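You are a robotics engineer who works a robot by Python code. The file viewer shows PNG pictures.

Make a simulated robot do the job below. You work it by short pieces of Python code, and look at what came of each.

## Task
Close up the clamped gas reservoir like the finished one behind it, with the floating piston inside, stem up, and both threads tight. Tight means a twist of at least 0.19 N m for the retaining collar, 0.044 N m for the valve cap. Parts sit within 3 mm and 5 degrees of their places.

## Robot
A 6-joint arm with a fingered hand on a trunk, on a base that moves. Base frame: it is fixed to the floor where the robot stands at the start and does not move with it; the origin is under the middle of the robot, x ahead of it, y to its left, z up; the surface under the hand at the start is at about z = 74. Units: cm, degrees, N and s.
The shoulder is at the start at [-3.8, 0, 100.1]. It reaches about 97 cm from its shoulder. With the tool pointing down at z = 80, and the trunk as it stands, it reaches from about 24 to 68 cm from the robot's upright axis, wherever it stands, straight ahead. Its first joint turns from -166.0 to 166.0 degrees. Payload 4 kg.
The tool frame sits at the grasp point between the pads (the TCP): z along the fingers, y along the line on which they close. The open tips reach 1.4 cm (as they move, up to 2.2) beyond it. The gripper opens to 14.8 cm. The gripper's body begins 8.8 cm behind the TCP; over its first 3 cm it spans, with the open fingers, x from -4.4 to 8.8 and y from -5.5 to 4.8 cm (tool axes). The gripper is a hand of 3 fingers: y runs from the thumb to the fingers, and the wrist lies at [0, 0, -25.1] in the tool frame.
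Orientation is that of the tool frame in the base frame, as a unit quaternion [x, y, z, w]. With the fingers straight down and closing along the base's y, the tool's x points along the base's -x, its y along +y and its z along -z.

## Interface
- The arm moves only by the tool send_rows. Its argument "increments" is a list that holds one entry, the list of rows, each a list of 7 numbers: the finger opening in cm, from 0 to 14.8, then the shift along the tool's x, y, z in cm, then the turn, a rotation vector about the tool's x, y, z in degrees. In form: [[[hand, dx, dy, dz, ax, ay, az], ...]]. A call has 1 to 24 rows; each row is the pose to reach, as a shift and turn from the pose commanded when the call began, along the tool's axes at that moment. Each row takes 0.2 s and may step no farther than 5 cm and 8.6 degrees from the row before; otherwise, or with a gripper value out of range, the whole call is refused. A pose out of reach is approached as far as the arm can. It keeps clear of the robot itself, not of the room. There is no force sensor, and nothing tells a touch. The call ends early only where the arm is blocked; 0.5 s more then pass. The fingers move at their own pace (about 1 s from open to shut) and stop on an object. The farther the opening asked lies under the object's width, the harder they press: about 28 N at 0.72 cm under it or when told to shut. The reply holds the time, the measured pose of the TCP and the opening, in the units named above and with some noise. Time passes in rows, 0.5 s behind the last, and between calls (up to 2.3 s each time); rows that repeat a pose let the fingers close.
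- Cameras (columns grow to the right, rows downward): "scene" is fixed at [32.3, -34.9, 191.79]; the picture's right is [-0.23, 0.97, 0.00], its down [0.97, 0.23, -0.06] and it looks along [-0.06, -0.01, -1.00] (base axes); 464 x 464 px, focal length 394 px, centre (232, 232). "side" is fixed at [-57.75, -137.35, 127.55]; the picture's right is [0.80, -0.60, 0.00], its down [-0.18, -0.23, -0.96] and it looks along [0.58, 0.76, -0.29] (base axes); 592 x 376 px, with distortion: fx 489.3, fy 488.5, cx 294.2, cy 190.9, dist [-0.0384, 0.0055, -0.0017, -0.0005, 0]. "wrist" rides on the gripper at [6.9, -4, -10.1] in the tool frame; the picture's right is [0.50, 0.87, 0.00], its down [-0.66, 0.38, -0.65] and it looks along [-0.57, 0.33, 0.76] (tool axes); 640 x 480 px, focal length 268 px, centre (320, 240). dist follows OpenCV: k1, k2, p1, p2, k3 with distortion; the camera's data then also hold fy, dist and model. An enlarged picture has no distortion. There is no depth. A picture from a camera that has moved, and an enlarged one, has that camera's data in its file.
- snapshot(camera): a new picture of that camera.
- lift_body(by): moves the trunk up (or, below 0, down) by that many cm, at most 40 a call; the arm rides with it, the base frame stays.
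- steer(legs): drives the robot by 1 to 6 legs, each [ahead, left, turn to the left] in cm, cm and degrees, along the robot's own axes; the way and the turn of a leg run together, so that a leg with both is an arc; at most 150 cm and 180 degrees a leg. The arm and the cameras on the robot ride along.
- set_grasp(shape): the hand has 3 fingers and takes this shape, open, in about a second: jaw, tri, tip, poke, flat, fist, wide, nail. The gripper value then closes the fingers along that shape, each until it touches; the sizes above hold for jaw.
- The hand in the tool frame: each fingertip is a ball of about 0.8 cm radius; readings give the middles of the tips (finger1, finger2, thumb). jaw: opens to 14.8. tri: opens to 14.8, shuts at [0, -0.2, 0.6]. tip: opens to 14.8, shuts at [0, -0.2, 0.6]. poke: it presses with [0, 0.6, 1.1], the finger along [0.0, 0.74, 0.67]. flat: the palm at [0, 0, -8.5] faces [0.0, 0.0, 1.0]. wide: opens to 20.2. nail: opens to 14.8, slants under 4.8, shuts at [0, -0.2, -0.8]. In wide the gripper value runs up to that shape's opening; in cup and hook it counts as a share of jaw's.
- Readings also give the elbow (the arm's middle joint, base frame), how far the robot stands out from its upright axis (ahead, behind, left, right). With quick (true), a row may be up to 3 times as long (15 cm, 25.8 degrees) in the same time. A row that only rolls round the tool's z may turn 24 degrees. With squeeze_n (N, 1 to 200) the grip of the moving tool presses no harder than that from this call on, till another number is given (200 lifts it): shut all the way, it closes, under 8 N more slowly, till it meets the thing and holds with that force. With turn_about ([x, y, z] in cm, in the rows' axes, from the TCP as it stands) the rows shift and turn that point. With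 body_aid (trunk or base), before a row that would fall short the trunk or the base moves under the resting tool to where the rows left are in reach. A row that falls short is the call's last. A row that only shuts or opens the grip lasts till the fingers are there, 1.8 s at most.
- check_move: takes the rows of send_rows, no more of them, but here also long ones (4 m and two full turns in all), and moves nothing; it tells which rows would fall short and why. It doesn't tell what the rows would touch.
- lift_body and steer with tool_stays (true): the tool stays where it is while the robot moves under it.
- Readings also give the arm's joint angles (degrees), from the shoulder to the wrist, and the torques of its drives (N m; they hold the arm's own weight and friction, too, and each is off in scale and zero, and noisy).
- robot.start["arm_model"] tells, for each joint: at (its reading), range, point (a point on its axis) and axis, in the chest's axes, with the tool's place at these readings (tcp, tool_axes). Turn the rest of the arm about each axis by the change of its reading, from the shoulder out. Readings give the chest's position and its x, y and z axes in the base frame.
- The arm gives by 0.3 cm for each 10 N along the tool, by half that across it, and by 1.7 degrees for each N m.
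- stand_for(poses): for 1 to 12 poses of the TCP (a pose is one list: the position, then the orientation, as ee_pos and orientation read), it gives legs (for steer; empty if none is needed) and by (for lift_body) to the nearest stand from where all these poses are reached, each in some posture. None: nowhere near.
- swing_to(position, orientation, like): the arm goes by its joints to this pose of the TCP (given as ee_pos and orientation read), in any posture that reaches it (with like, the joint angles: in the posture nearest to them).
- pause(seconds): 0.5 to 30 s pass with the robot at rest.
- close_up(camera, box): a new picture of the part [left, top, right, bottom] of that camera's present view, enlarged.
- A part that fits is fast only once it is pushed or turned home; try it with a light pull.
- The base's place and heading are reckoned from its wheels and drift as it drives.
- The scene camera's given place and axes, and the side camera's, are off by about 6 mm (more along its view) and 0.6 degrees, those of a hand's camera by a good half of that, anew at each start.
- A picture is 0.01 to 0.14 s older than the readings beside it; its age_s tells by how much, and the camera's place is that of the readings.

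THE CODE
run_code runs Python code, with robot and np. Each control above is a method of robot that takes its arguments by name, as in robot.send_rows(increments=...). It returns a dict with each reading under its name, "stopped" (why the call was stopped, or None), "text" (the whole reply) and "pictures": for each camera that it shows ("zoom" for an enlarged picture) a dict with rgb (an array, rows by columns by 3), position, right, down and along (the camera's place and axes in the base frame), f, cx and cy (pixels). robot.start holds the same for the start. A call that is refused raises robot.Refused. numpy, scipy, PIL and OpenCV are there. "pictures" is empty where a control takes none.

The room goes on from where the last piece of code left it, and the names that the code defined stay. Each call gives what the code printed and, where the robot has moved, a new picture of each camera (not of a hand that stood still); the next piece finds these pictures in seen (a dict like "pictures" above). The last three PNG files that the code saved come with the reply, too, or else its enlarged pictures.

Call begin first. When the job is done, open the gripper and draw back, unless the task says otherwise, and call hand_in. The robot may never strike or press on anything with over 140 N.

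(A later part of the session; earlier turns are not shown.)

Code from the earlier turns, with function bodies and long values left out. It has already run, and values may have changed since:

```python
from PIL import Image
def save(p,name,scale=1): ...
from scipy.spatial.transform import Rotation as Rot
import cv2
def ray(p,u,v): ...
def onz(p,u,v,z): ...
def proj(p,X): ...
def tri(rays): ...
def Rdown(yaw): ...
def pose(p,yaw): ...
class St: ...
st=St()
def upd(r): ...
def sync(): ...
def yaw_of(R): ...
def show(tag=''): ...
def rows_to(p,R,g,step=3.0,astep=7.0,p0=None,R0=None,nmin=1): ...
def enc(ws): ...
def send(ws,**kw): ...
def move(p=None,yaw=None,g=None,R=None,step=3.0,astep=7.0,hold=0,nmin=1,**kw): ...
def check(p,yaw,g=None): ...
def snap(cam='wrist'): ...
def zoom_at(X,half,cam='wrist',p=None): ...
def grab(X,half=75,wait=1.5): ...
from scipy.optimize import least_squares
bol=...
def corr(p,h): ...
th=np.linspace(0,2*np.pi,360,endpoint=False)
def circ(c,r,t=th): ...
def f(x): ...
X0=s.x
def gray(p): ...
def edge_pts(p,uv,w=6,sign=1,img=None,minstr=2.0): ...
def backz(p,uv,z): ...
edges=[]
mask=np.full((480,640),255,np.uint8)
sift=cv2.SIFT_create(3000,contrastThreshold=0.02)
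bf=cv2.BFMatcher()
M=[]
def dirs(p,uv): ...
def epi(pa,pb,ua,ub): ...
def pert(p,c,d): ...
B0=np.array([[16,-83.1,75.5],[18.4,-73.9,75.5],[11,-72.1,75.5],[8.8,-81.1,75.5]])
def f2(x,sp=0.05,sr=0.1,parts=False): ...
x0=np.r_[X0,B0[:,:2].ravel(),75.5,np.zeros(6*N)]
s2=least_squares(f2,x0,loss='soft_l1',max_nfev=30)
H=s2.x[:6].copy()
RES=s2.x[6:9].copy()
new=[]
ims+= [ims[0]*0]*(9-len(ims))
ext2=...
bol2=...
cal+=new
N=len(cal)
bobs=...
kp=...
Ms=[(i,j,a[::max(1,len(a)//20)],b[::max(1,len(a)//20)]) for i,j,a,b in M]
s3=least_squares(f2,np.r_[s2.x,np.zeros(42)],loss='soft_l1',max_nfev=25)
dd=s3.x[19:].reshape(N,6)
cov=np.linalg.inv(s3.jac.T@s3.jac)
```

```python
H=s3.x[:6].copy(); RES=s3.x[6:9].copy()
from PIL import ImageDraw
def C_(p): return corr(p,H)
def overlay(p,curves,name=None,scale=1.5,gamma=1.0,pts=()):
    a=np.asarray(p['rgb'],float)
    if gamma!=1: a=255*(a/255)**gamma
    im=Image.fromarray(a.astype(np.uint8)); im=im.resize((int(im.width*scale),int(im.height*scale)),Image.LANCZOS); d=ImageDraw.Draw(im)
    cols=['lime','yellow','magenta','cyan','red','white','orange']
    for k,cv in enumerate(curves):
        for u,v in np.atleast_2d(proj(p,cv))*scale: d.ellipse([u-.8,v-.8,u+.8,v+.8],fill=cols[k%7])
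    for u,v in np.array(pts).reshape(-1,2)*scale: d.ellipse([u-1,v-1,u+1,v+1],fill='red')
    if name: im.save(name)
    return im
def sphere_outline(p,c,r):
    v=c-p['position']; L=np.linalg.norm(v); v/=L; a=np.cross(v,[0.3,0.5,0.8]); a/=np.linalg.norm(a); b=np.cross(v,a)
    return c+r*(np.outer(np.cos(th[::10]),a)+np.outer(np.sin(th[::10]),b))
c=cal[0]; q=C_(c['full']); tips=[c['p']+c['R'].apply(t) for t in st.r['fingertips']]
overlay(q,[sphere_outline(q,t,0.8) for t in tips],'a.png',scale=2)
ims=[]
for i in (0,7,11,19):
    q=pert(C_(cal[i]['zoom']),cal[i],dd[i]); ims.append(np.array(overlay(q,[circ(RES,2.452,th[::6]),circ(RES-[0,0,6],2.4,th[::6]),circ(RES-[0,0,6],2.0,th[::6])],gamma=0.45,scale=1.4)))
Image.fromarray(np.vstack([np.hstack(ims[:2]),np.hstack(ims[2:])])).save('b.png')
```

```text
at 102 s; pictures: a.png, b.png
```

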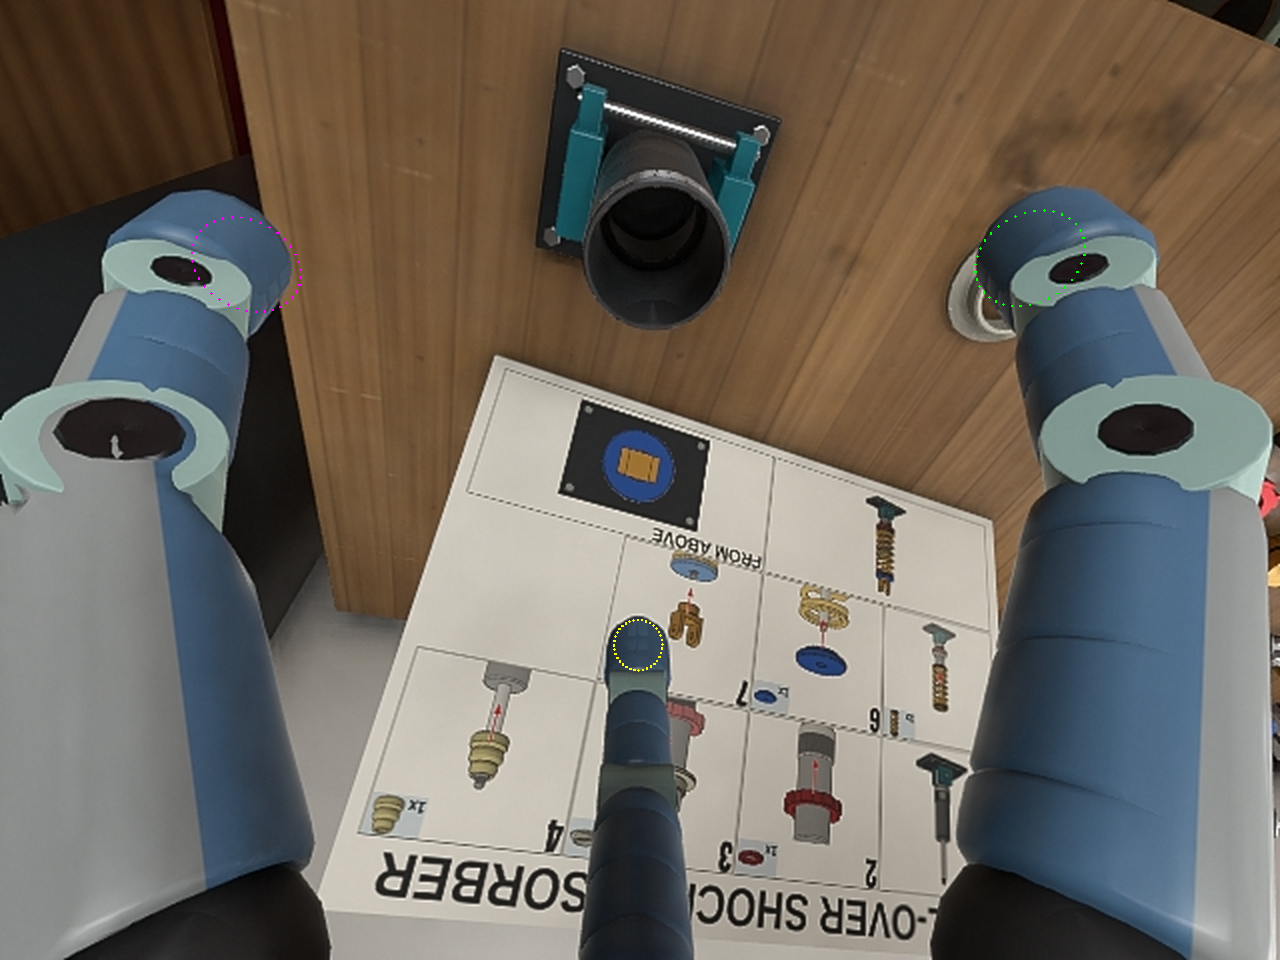

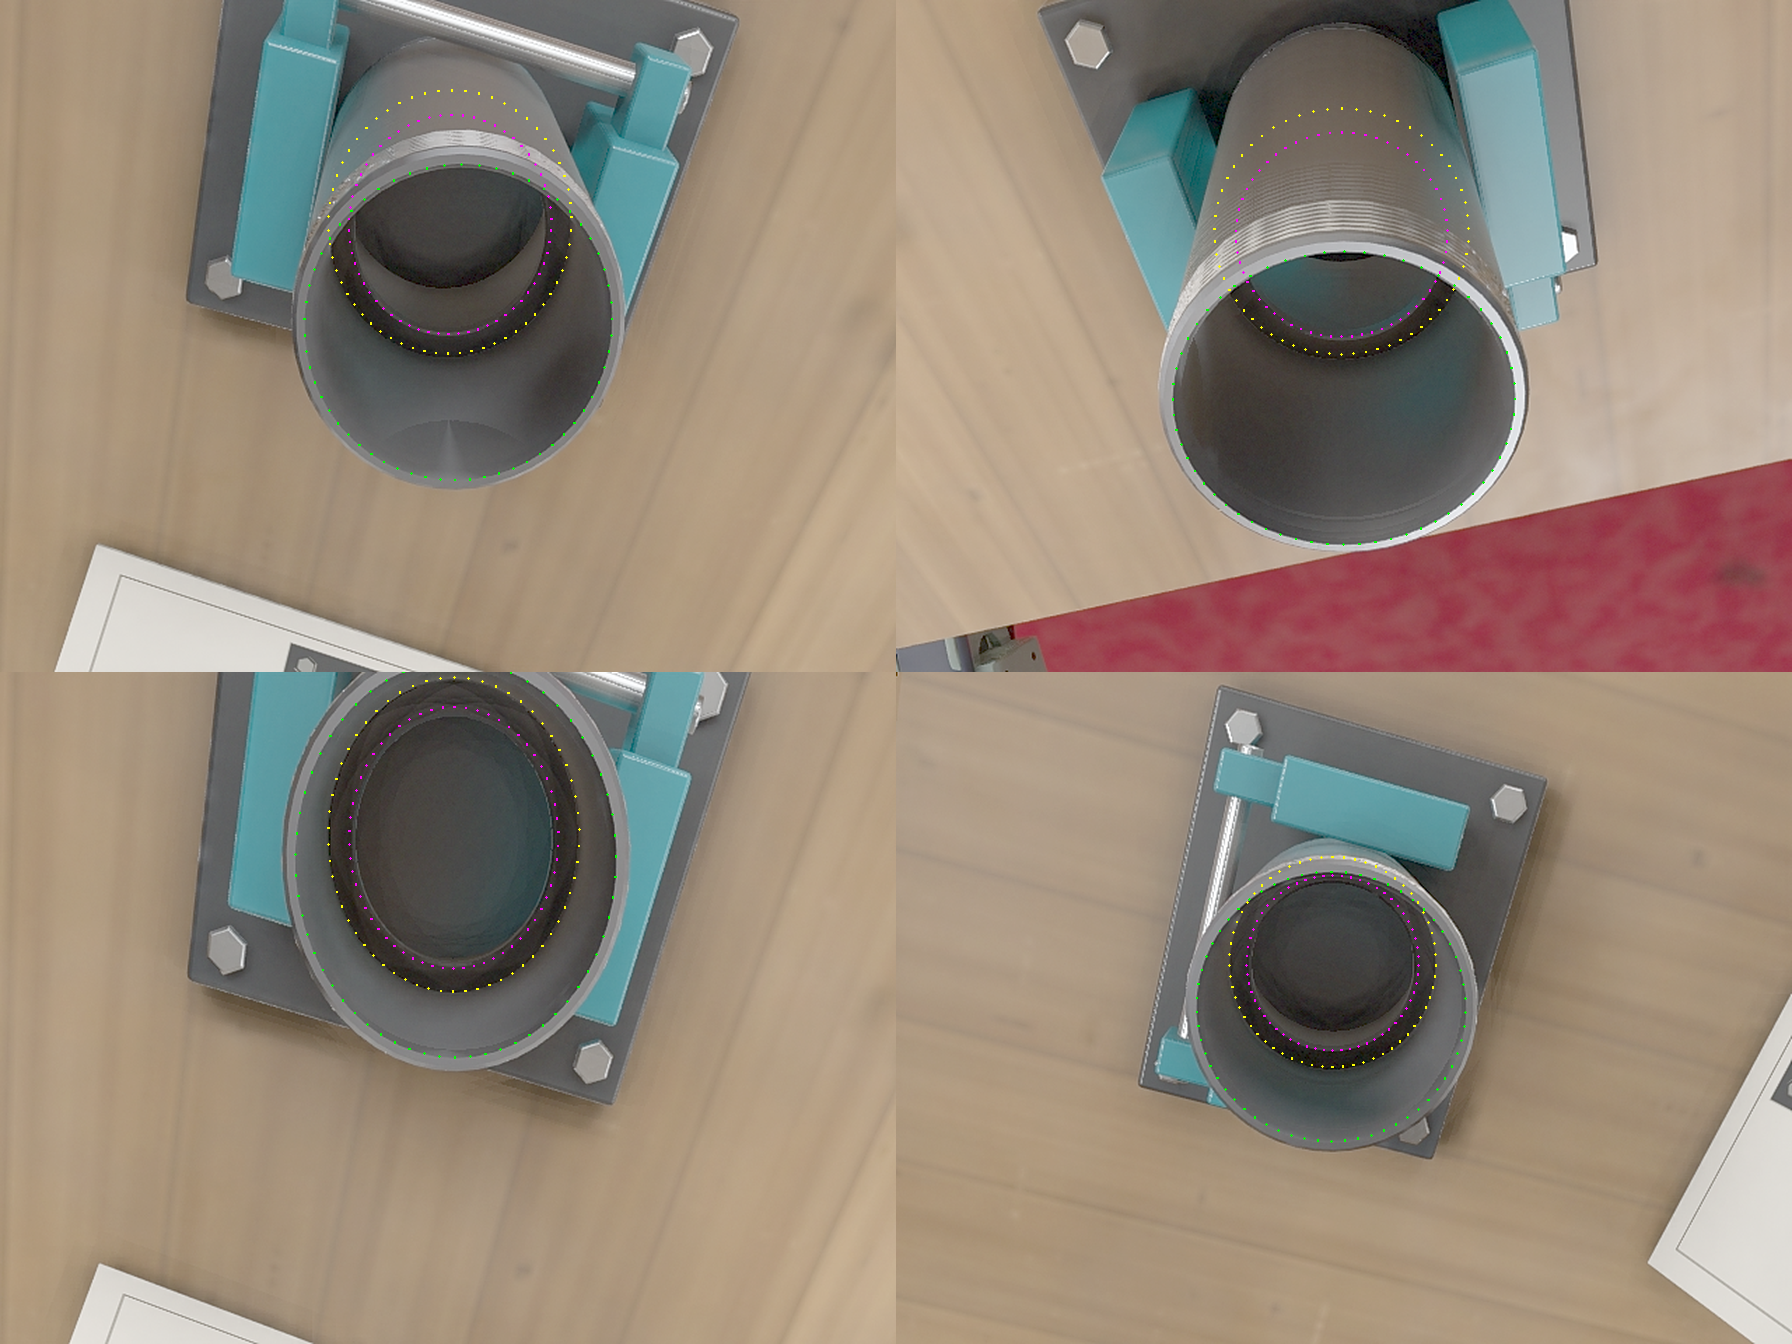

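```python
AM=robot.start['arm_model']
def fk(J,r=None):
    r=st.r if r is None else r
    Cp=np.array(r['chest position']); CA=np.array(r['chest axes']).T
    Rm=np.eye(3); t=np.zeros(3); pts=[]; axs=[]
    for a0,pt,ax,j in zip(AM['at'],AM['point'],AM['axis'],J):
        pt=np.array(pt);ax=np.array(ax)
        pts.append(Cp+CA@(Rm@pt+t)); axs.append(CA@Rm@ax)
        Rj=Rot.from_rotvec(ax*np.radians(j-a0)).as_matrix()
        t=t+Rm@(pt-Rj@pt); Rm=Rm@Rj
    return np.array(pts),np.array(axs),Cp+CA@(Rm@np.array(AM['tcp'])+t),CA@Rm@np.array(AM['tool_axes']).T
def ik(p,R,J0=None):
    J0=np.array(st.r['joint angles'] if J0 is None else J0,float); idx=[0,1,3,4,5,6]
    def g(x):
        J=J0.copy(); J[idx]=x; _,_,t,Rm=fk(J); return np.r_[t-p,30*(Rot.from_matrix(Rm)*R.inv()).as_rotvec()]
    s=least_squares(g,J0[idx]); J=J0.copy(); J[idx]=s.x; return J,np.linalg.norm(s.fun)
def segd(P,a,b):
    t=np.clip((P-a)@(b-a)/((b-a)@(b-a)),0,1); return np.linalg.norm(P-a-t*(b-a))
ROD=np.array([28.0,-22.8,102.2])
def rodclear(p,yaw,J0=None):
    J,e=ik(np.array(p,float),Rdown(yaw),J0); P,_,t,_=fk(J)
    return J.round(0),round(e,2),[round(segd(ROD,a,b),1) for a,b in [(P[1],P[3]),(P[3],P[5]),(P[4],P[5]),(P[5],t)]]
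print(fk(st.r['joint angles'])[2],st.p)
for p in [(44,-21.5,78),(59.3,-11,76.5),(45,-11.5,75.5)]: print(p,rodclear(p,-30,[-15,30,0,70,0,70,-60]))
move([13.6,-77.5,110],yaw=-60); move([30,-50,110]); move([47,-16,110],yaw=-30); move([47,-16,98]); upd(robot.pause(seconds=1)); show()
```

```text
[ 13.644 -77.586  96.886] [ 13.66 -77.6   96.92]
(44, -21.5, 78) (array([-14.,  29.,   0.,  97.,  -4.,  42., -58.]), np.float64(0.0), [np.float64(24.2), np.float64(11.3), np.float64(12.5), np.float64(16.1)])
(59.3, -11, 76.5) (array([-23.,  56.,   0.,  47.,  -5.,  67., -50.]), np.float64(0.0), [np.float64(11.3), np.float64(11.0), np.float64(15.4), np.float64(33.5)])
(45, -11.5, 75.5) (array([-24.,  35.,   0.,  94.,  -7.,  42., -45.]), np.float64(0.0), [np.float64(22.4), np.float64(13.6), np.float64(14.9), np.float64(20.5)])
 p [ 46.99 -15.9   98.26] yaw -29.9 tilt [-0.111  0.03 ] d [-0.01  0.1   0.26] g 14.79 J [-21.0, 20.0, 0.0, 77.4, -4.1, 72.3, -52.5] T [-0.49, -20.4, -0.17, -6.62, -0.01, 0.05, 0.03] stop None
at 112 s; pictures: scene, wrist, side
```

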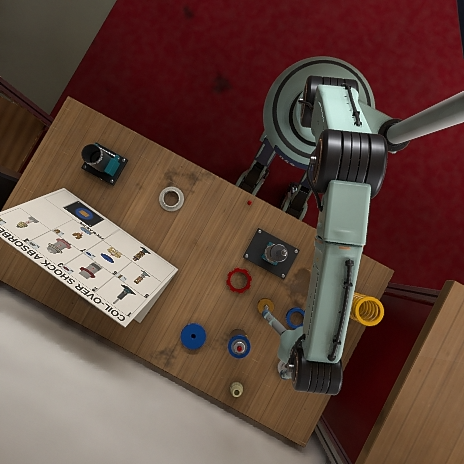

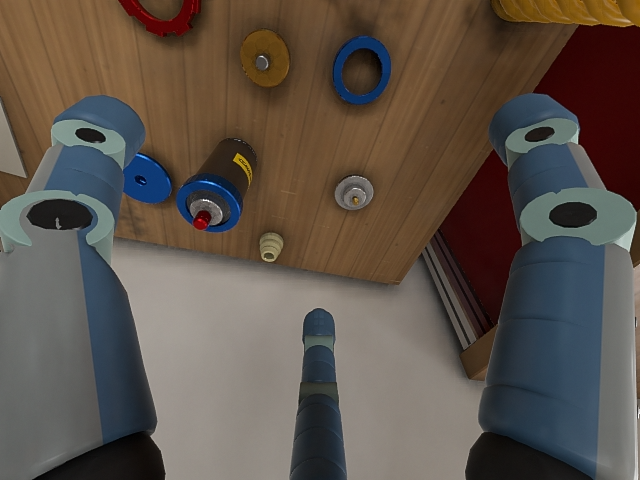

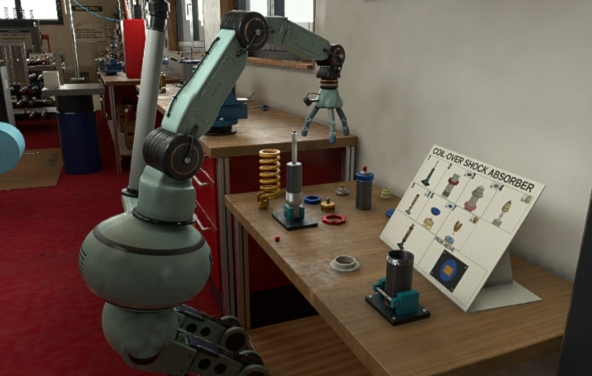

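```python
PN=dict(pist=[43.6,-21.3,76],col=[44.8,-11.2,75],end=[59,-11,76],fin=[54.5,-26.5,85])
pv={k:[] for k in PN}
def grabm(names,half=36,wait=1.2):
    upd(robot.pause(seconds=wait)); p=snap()
    for k in names:
        u,v=proj(C_(p),PN[k])
        if 20<u<620 and 15<v<460: pv[k].append(dict(p=st.p.copy(),R=st.R,zoom=C_(zoom_at(PN[k],half*(1.6 if k=='fin' else 1),p=C_(p))),full=C_(p)))
for pos,yaw in [([46,-16,94],-30),([49,-13,94],-120),([53,-14,94],-200),([50,-19,94],60)]:
    if yaw==60: move(yaw=-70)
    move(pos,yaw=yaw); grabm(PN); show()
for k,n in zip(['pist','col','end'],'abc'):
    ims=[c['zoom']['rgb'] for c in pv[k]]; print(k,len(ims)); ims+=[ims[0]*0]*(4-len(ims))
    Image.fromarray(np.vstack([np.hstack(ims[:2]),np.hstack(ims[2:])])).save(n+'.png')
```

```text
p [ 46.06 -15.65  94.15] yaw -29.9 tilt [-0.111  0.03 ] d [0.06 0.35 0.15] g 14.79 J [-20.8, 20.4, 0.0, 83.8, -4.2, 65.5, -52.1] T [-0.52, -20.4, -0.36, -6.4, -0.02, 0.05, 0.03] stop None
 p [ 49.   -12.86  94.13] yaw -119.8 tilt [0.042 0.157] d [0.   0.14 0.13] g 14.79 J [-23.5, 25.4, 0.0, 75.4, -4.6, 68.8, 40.3] T [-0.82, -21.96, -0.23, -6.48, 0.04, 0.02, 0.03] stop None
 p [ 53.   -13.96  94.04] yaw 160.2 tilt [-0.246 -0.073] d [0.   0.04 0.04] g 14.79 J [-21.9, 32.3, 0.0, 63.1, -4.3, 74.4, 118.4] T [-0.97, -23.83, -0.08, -6.73, -0.01, -0.01, 0.03] stop None
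 p [ 49.89 -18.95  93.91] yaw 60.1 tilt [-0.115  0.198] d [-0.11  0.05 -0.09] g 14.79 J [-17.0, 26.0, 0.0, 74.0, -3.3, 69.3, -146.4] T [-0.48, -22.35, -0.22, -6.63, -0.03, 0.01, 0.03] stop None
pist 4
col 4
end 4
at 132 s; pictures: scene, wrist, side, a.png, b.png, c.png
```

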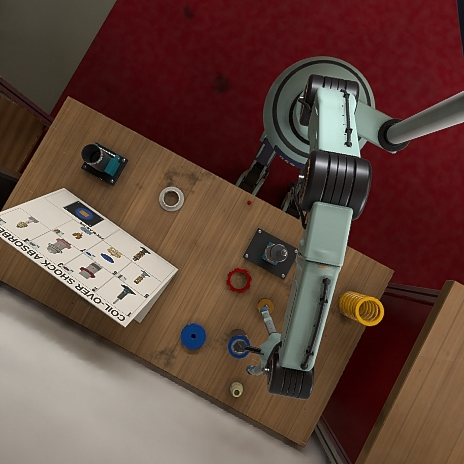

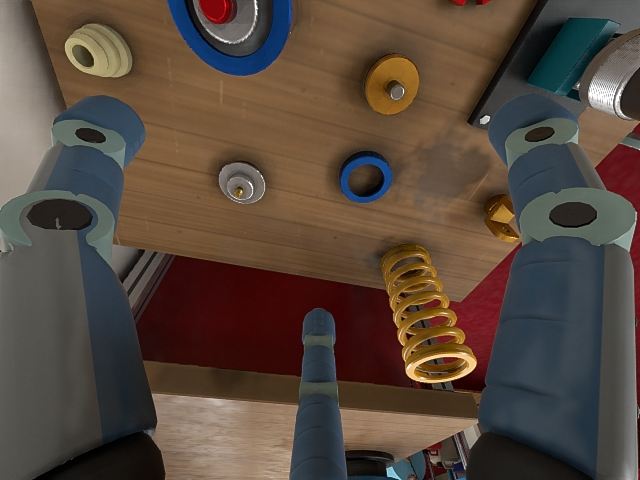

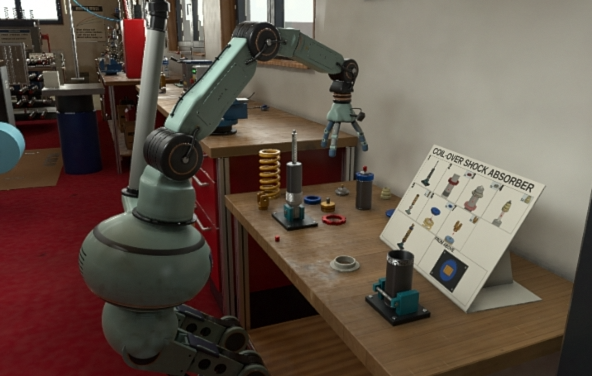

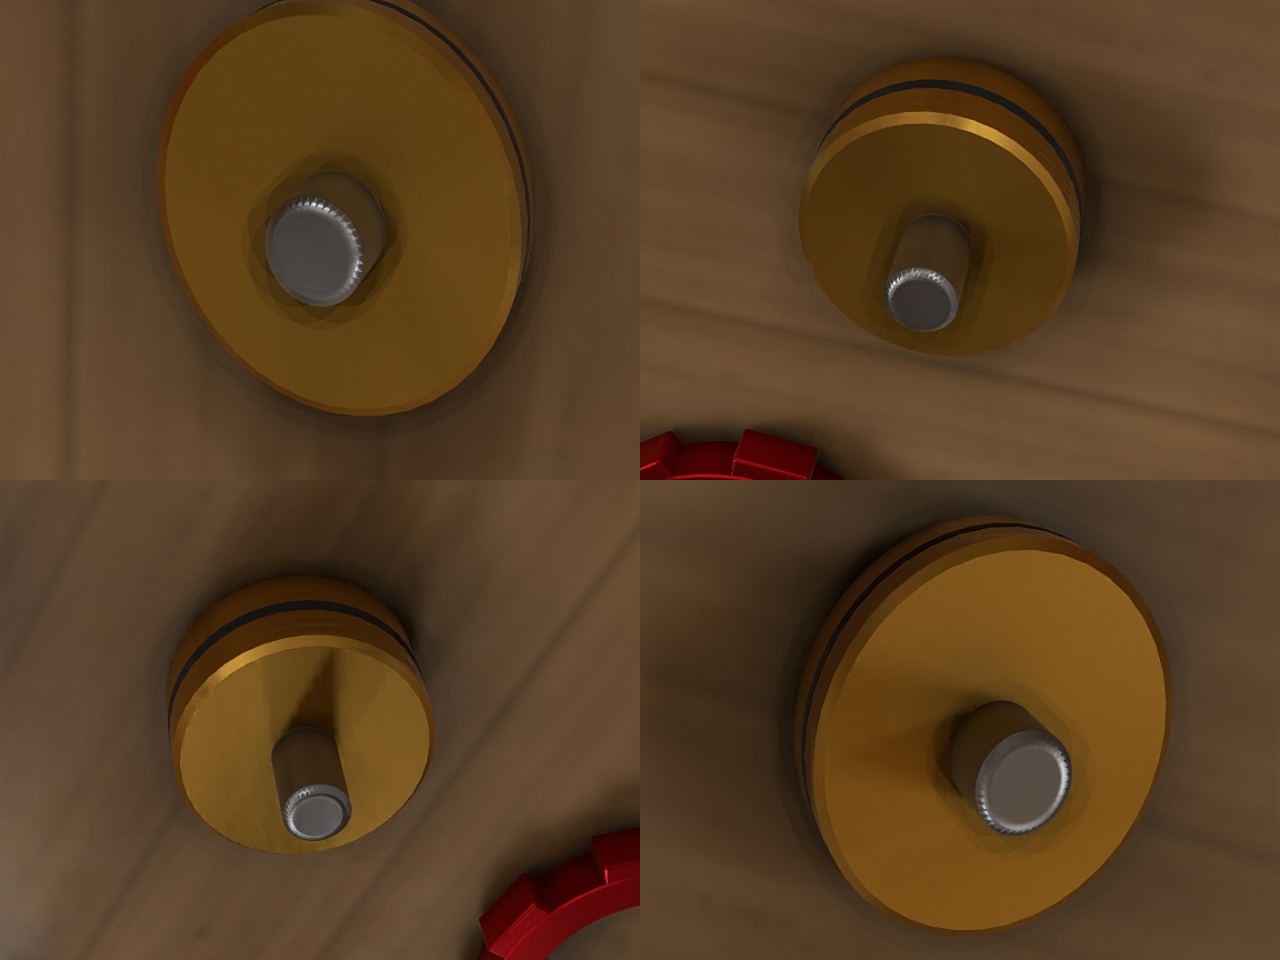

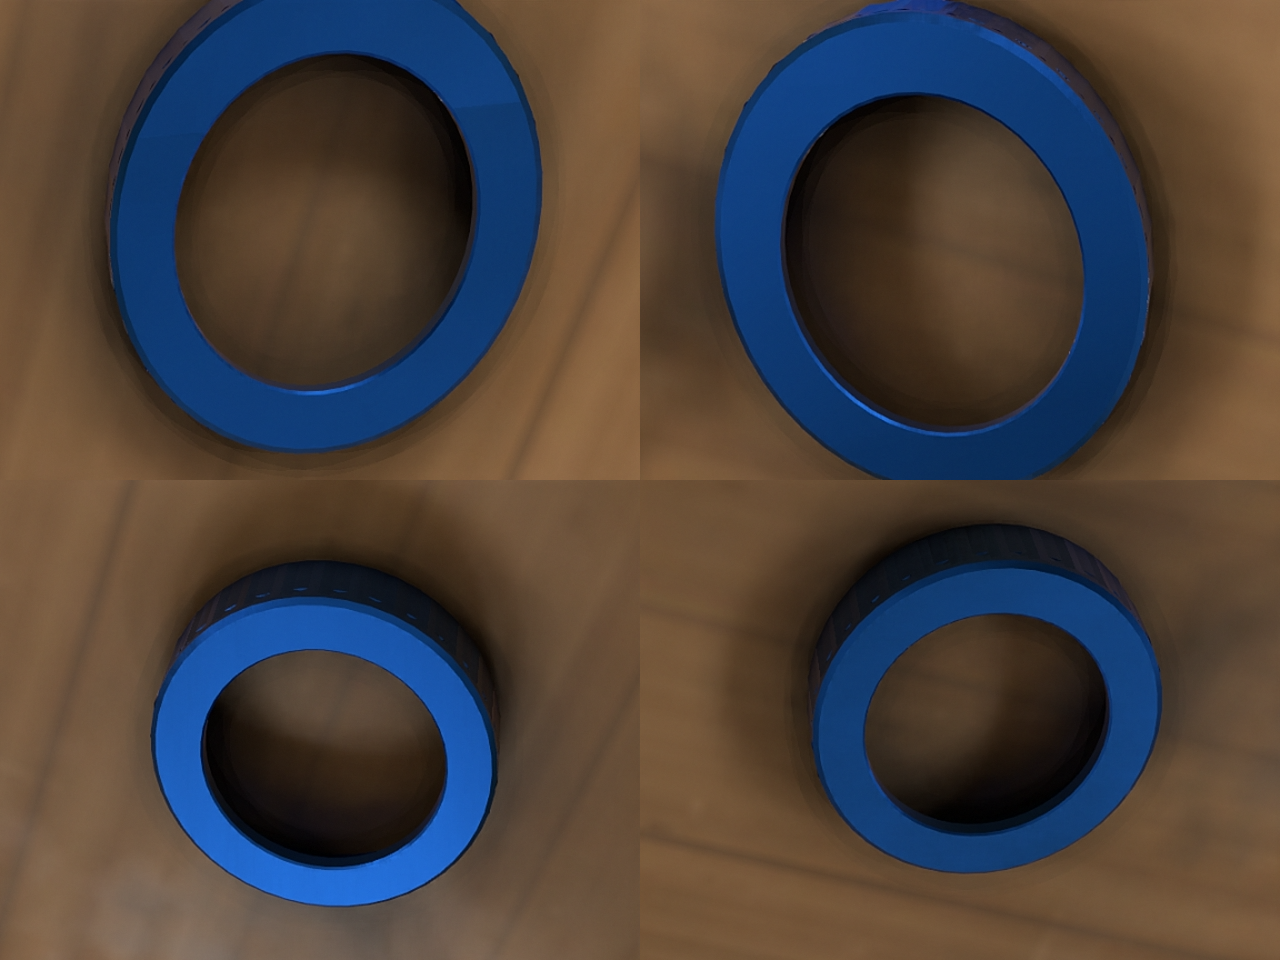

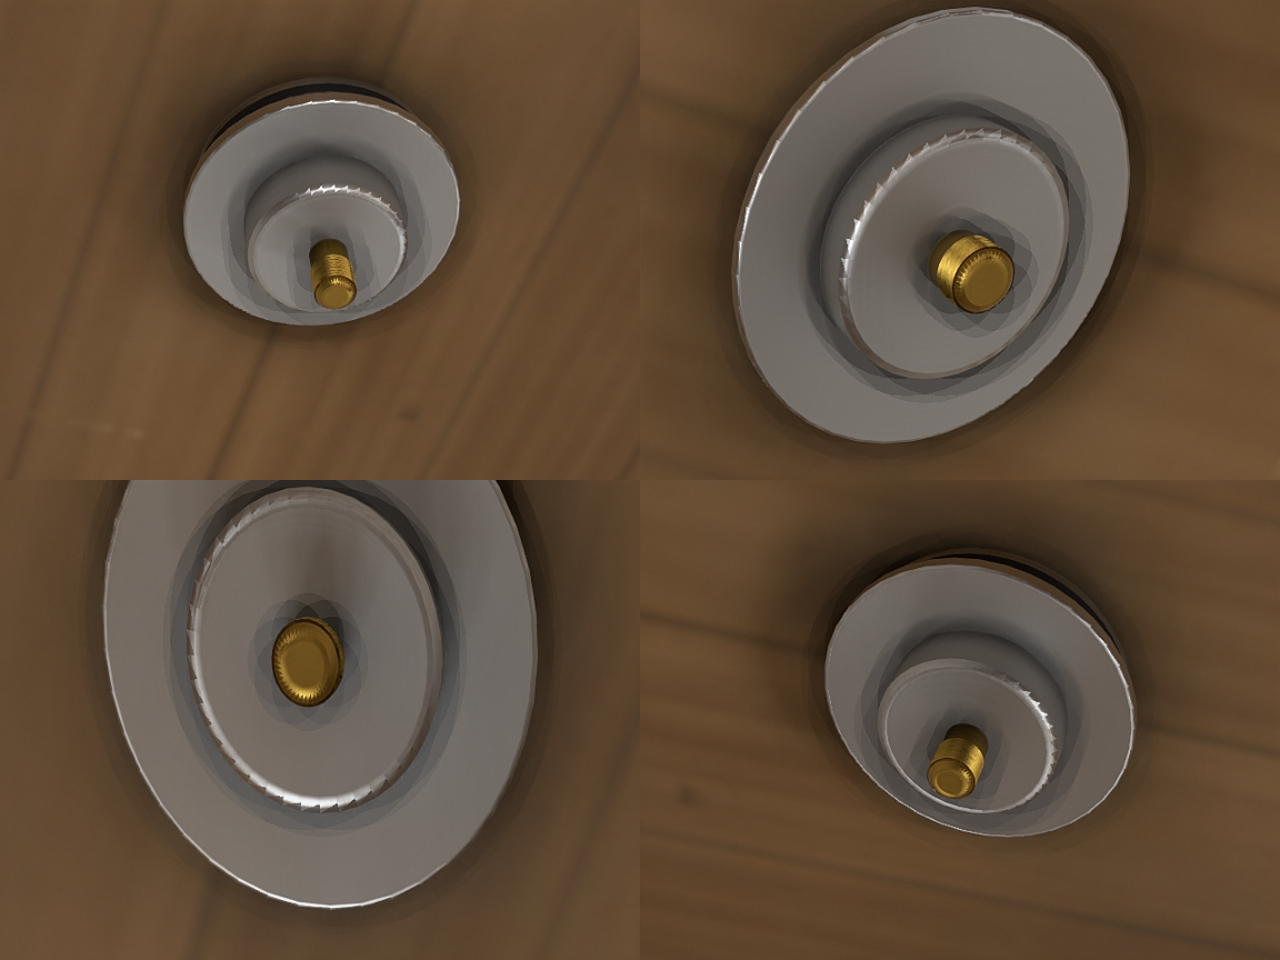

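```python
def fitext(views,E,x0):
    def g(x):
        res=[]
        for c,e in zip(views,E):
            uv=proj(c['zoom'],circ(x[:3],x[3])); res+=list(np.array([uv[:,0].min(),uv[:,0].max(),uv[:,1].min(),uv[:,1].max()])-np.array(e,float))
        return np.nan_to_num(np.array(res))
    s=least_squares(g,x0); return s.x,np.abs(s.fun).max().round(1)
n=np.nan
print('stem top',tri([ray(c['zoom'],*uv) for c,uv in zip(pv['pist'],[(313,252),(282,303),(317,336),(383,302)])]))
print('pist top',fitext(pv['pist'],[[165,511,10,408],[168,426,124,353],[180,429,166,371],[184,526,69,449]],[43.6,-21.3,76,2.2]))
print('pist top outer',fitext(pv['pist'],[[158,522,0,416],[159,n,111,n],[171,434,155,n],[173,532,55,454]],[43.6,-21.3,76,2.2]))
print('pist bottom',fitext(pv['pist'],[[n,535,n,n],[n,n,57,n],[n,n,95,n],[155,n,36,n]],[43.6,-21.3,74,2.3]))
print('stem',fitext(pv['pist'],[[265,364,195,307],[247,319,268,332],[283,351,305,361],[336,431,249,355]],[43.6,-21.3,78,.6]))
print('col hole',fitext(pv['col'],[[173,480,50,395],[140,445,92,436],[201,447,169,389],[223,471,133,355]],[44.8,-11.2,75,2]))
print('col outer',fitext(pv['col'],[[110,543,n,454],[75,508,12,n],[151,497,118,427],[173,522,80,393]],[44.8,-11.2,75,3]))
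print('valve top',tri([ray(c['zoom'],*uv) for c,uv in zip(pv['end'],[(335,294),(343,280),(306,182),(311,297)])]))
print('valve',fitext(pv['end'],[[314,356,276,309],[312,374,246,313],[273,341,139,226],[287,336,276,319]],[59,-11,77,.4]))
print('flange',fitext(pv['end'],[[184,460,100,325],[96,490,8,443],[103,537,n,430],[185,496,80,357]],[59,-11,75,2.5]))
print('boss',fitext(pv['end'],[[250,408,187,315],[199,428,128,378],[188,442,7,332],[239,419,178,333]],[59,-11,76,1.5]))
ims=[c['zoom']['rgb'] for c in pv['fin']]; print(len(ims)); ims+=[ims[0]*0]*(4-len(ims))
Image.fromarray(np.vstack([np.hstack(ims[:2]),np.hstack(ims[2:])])).save('a.png')
r=robot.close_up(camera='side',box=[332,160,380,200]); save(r['pictures']['zoom'],'b.png',2); zs=r['pictures']['zoom']; print(r['text'])
```

```text
stem top (array([ 43.299, -21.014,  78.497]), [0.14, 0.07, 0.06, 0.1])
pist top (array([ 43.287, -21.008,  76.583,   2.219]), np.float64(11.2))
pist top outer (array([ 43.296, -21.003,  76.409,   2.342]), np.float64(10.1))
pist bottom (array([ 43.202, -20.988,  74.596,   2.437]), np.float64(3.9))
stem (array([ 43.301, -21.008,  78.408,   0.592]), np.float64(12.0))
col hole (array([ 44.511, -11.391,  75.896,   2.103]), np.float64(7.6))
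col outer (array([ 44.499, -11.387,  75.798,   2.961]), np.float64(6.9))
valve top (array([ 58.708, -11.006,  77.982]), [0.09, 0.05, 0.02, 0.07])
valve (array([ 58.706, -11.018,  77.978,   0.383]), np.float64(5.7))
flange (array([ 58.691, -11.022,  75.69 ,   2.627]), np.float64(6.4))
boss (array([ 58.702, -11.018,  76.743,   1.48 ]), np.float64(7.6))
3
9.47 times; it has an f, cx and cy of its own
at 132 s; pictures: a.png, b.png
```

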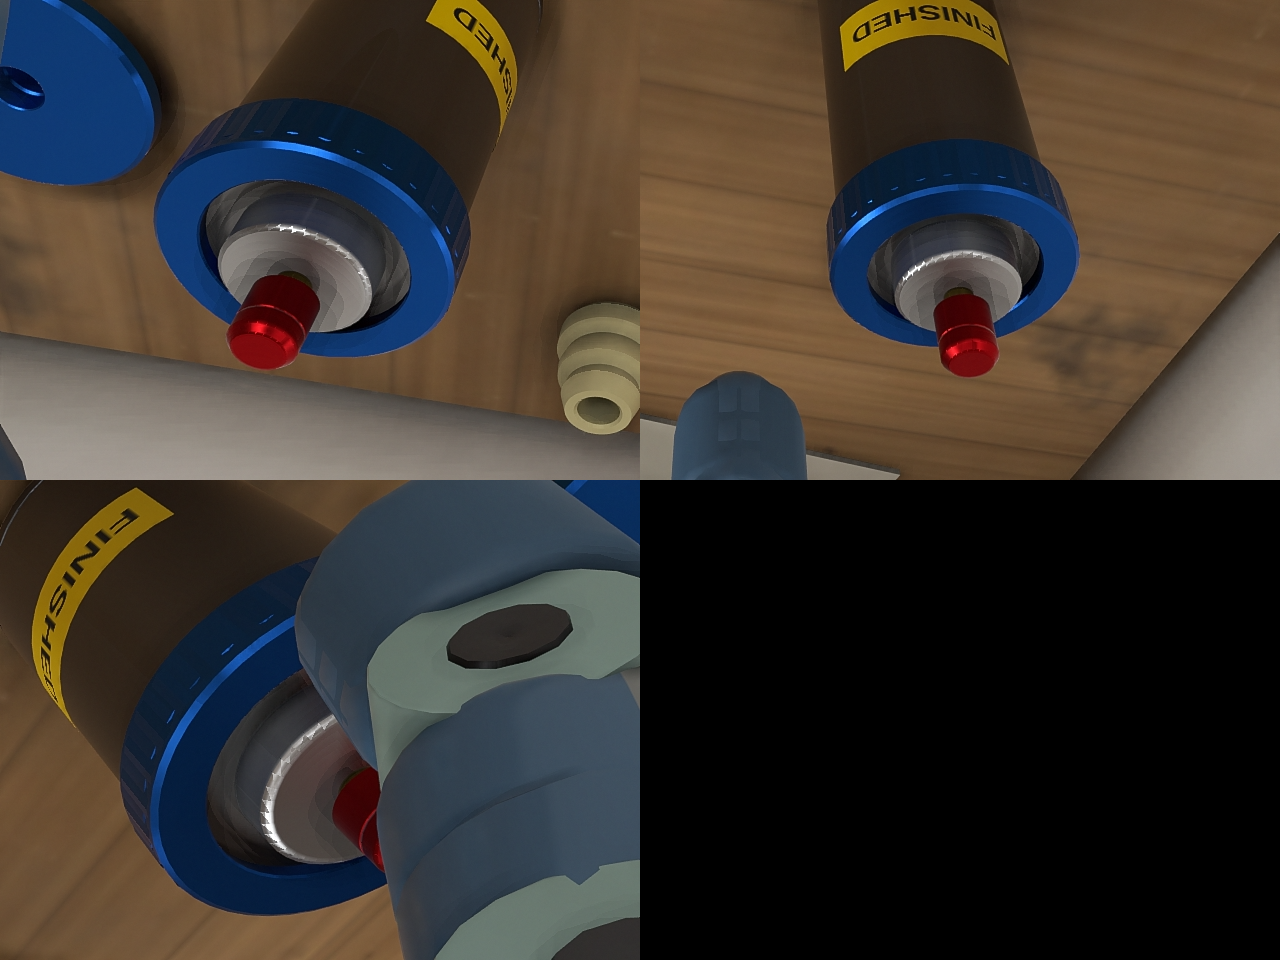

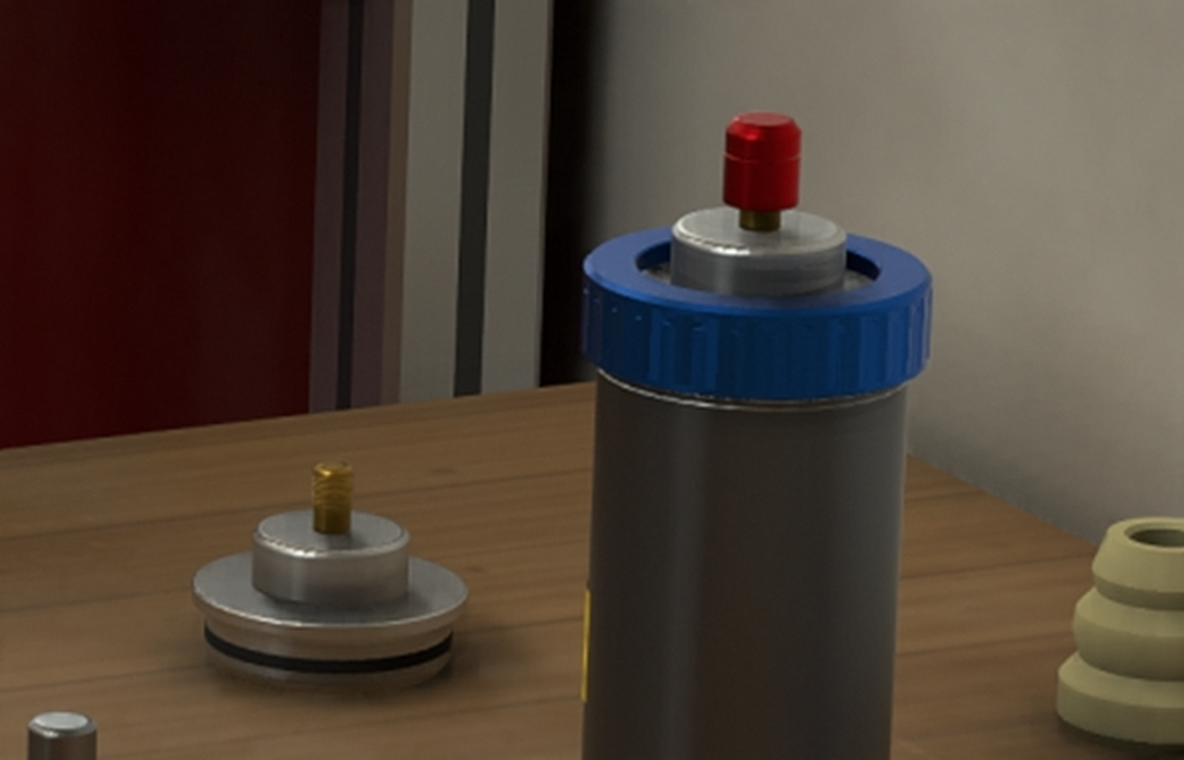

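```python
PIST=np.array([43.30,-21.01,78.5]); COL=np.array([44.5,-11.39,75.9]); END=np.array([58.70,-11.02,78.0])
move([47,-16,98],yaw=-20)
def grip(g,n=1,**kw):
    return send([(g,st.cp.copy(),st.cR)]*n,**kw)
def tipsinfo():
    t=np.array(st.r['fingertips']); print(st.r['shape'],'cmd',st.g,'w',st.r['grip_width'],t.round(2).tolist(),'r',np.linalg.norm(t[:,:2],axis=1).round(2))
ims=[]
for g in [10,8,6,4.5,3,2,1.2,0.5]:
    grip(g,2); tipsinfo()
    if g in(6,3,1.2):
        ims.append(np.array(Image.fromarray(snap()['rgb']).resize((592,444)))); z=zoom_at(st.p+[0,0,5],24,cam='side'); ims.append(z['rgb'])
Image.fromarray(np.hstack([np.vstack(ims[i:i+2]) for i in (0,2,4)])).save('a.png')
```

```text
jaw cmd 10 w 9.85 [[4.93, 2.84, 0.64], [-4.97, 2.79, 0.65], [-0.02, -5.81, 0.58]] r [5.69 5.7  5.81]
jaw cmd 8 w 7.96 [[4.12, 2.36, 0.67], [-4.2, 2.44, 0.57], [0.0, -4.84, 0.64]] r [4.75 4.86 4.84]
jaw cmd 6 w 5.87 [[3.23, 1.92, 0.69], [-3.08, 1.76, 0.64], [-0.02, -3.76, 0.53]] r [3.76 3.55 3.76]
jaw cmd 4.5 w 4.5 [[2.56, 1.46, 0.59], [-2.63, 1.52, 0.58], [0.02, -2.92, 0.59]] r [2.95 3.04 2.92]
jaw cmd 3 w 2.84 [[1.94, 1.01, 0.58], [-1.87, 1.17, 0.55], [0.02, -2.23, 0.54]] r [2.19 2.21 2.23]
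jaw cmd 2 w 1.82 [[1.34, 0.73, 0.53], [-1.28, 0.66, 0.45], [-0.03, -1.56, 0.59]] r [1.53 1.44 1.56]
jaw cmd 1.2 w 1.17 [[1.17, 0.63, 0.59], [-1.17, 0.72, 0.56], [-0.02, -1.36, 0.59]] r [1.33 1.37 1.36]
jaw cmd 0.5 w 0.43 [[0.81, 0.52, 0.47], [-0.95, 0.5, 0.66], [-0.02, -0.99, 0.61]] r [0.96 1.07 0.99]
at 146 s; pictures: scene, wrist, side, a.png
```

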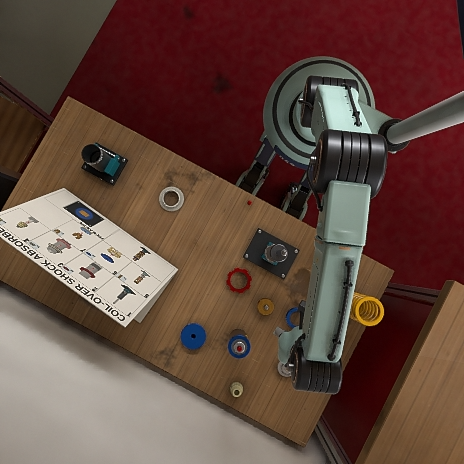

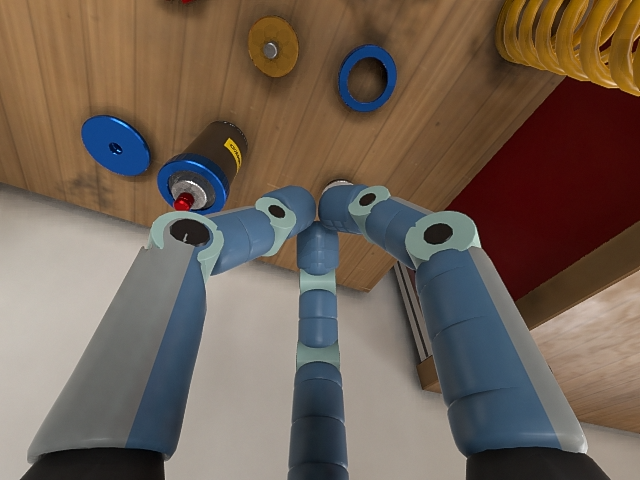

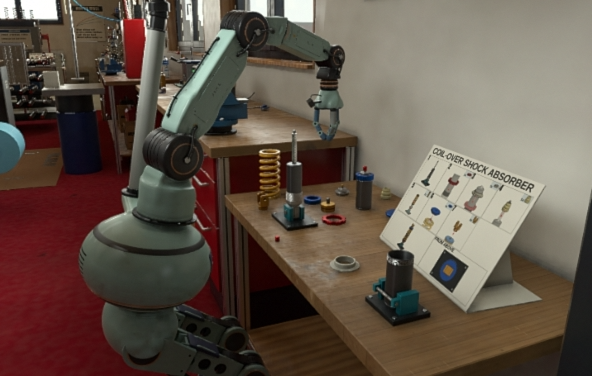

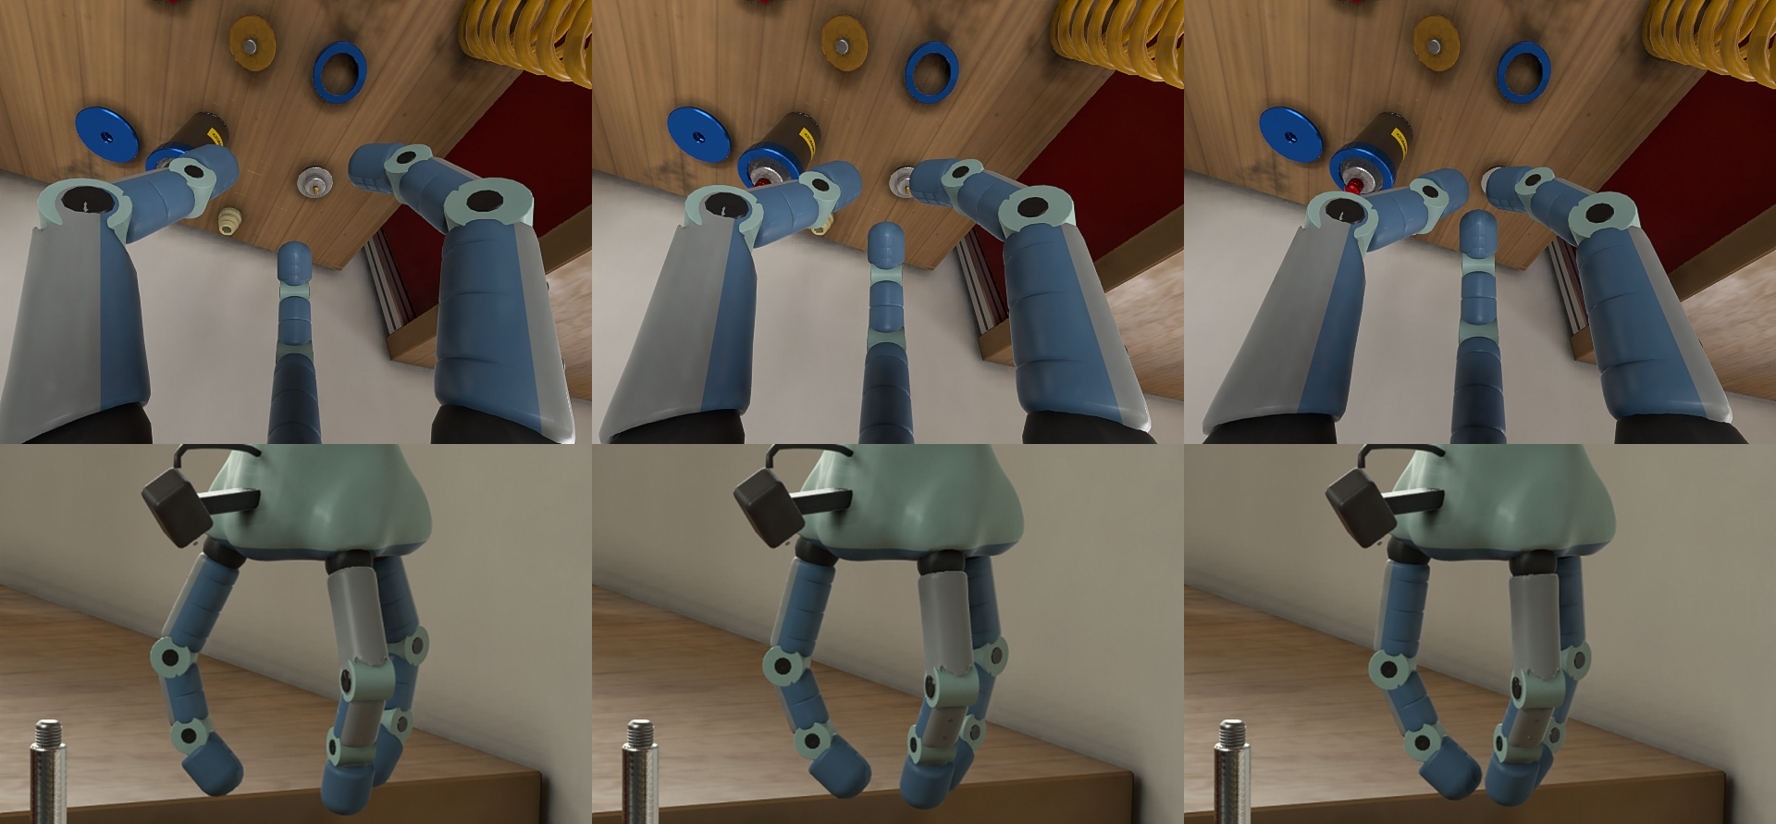

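```python
def err_to(p,R):
    return np.array(p)-st.p, (R*st.R.inv()).as_rotvec()
def settle(p,R=None,tol=0.06,n=4,wait=0.6,verbose=True,gain=0.9,axes=(1,1,1)):
    R=st.cR if R is None else R
    for i in range(n):
        upd(robot.pause(seconds=wait)); e,er=err_to(p,R); e=e*axes
        if verbose: print('  err',e,np.degrees(er))
        if np.abs(e).max()<tol: break
        move(st.cp+gain*e)
grip(3.6,2)
move([43.3,-21.0,96],yaw=-120); move([43.3,-21.0,82]); show()
settle([43.3,-21.0,82],Rdown(-120),n=5); show()
def wz(X,half=45):
    p=C_(snap()); return C_(zoom_at(X,half,p=p))
q=wz(PIST-[0,0,1],50)
overlay(q,[circ(PIST,0.6,th[::12]),circ(PIST-[0,0,2.05],2.36,th[::6]),circ([43.3,-21.01,74.3],2.36,th[::6])],'a.png',scale=2)
```

```text
p [ 43.37 -20.89  82.2 ] yaw -120.0 tilt [-0.099 -0.057] d [0.07 0.11 0.2 ] g 3.66 J [-14.6, 24.7, 0.0, 97.9, -4.0, 46.6, 32.8] T [-0.13, -21.04, -0.17, -5.15, 0.01, -0.06, -0.02] stop None
  err [-0.07 -0.1  -0.2 ] [ 0.057 -0.099 -0.001]
  err [0.07 0.07 0.08] [ 0.057 -0.099 -0.001]
  err [0.06 0.07 0.08] [ 0.     0.    -0.158]
  err [-0.03 -0.22  0.14] [ 0.     0.    -0.001]
  err [ 0.08  0.08 -0.19] [ 0.     0.    -0.001]
 p [ 43.32 -20.91  82.01] yaw -120.0 tilt [0. 0.] d [-0.079  0.18   0.091] g 3.66 J [-14.4, 24.8, 0.0, 98.0, -4.0, 46.4, 32.6] T [-0.33, -20.61, -0.09, -5.26, -0.02, -0.06, 0.02] stop None
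at 157 s; pictures: scene, wrist, side, a.png
```

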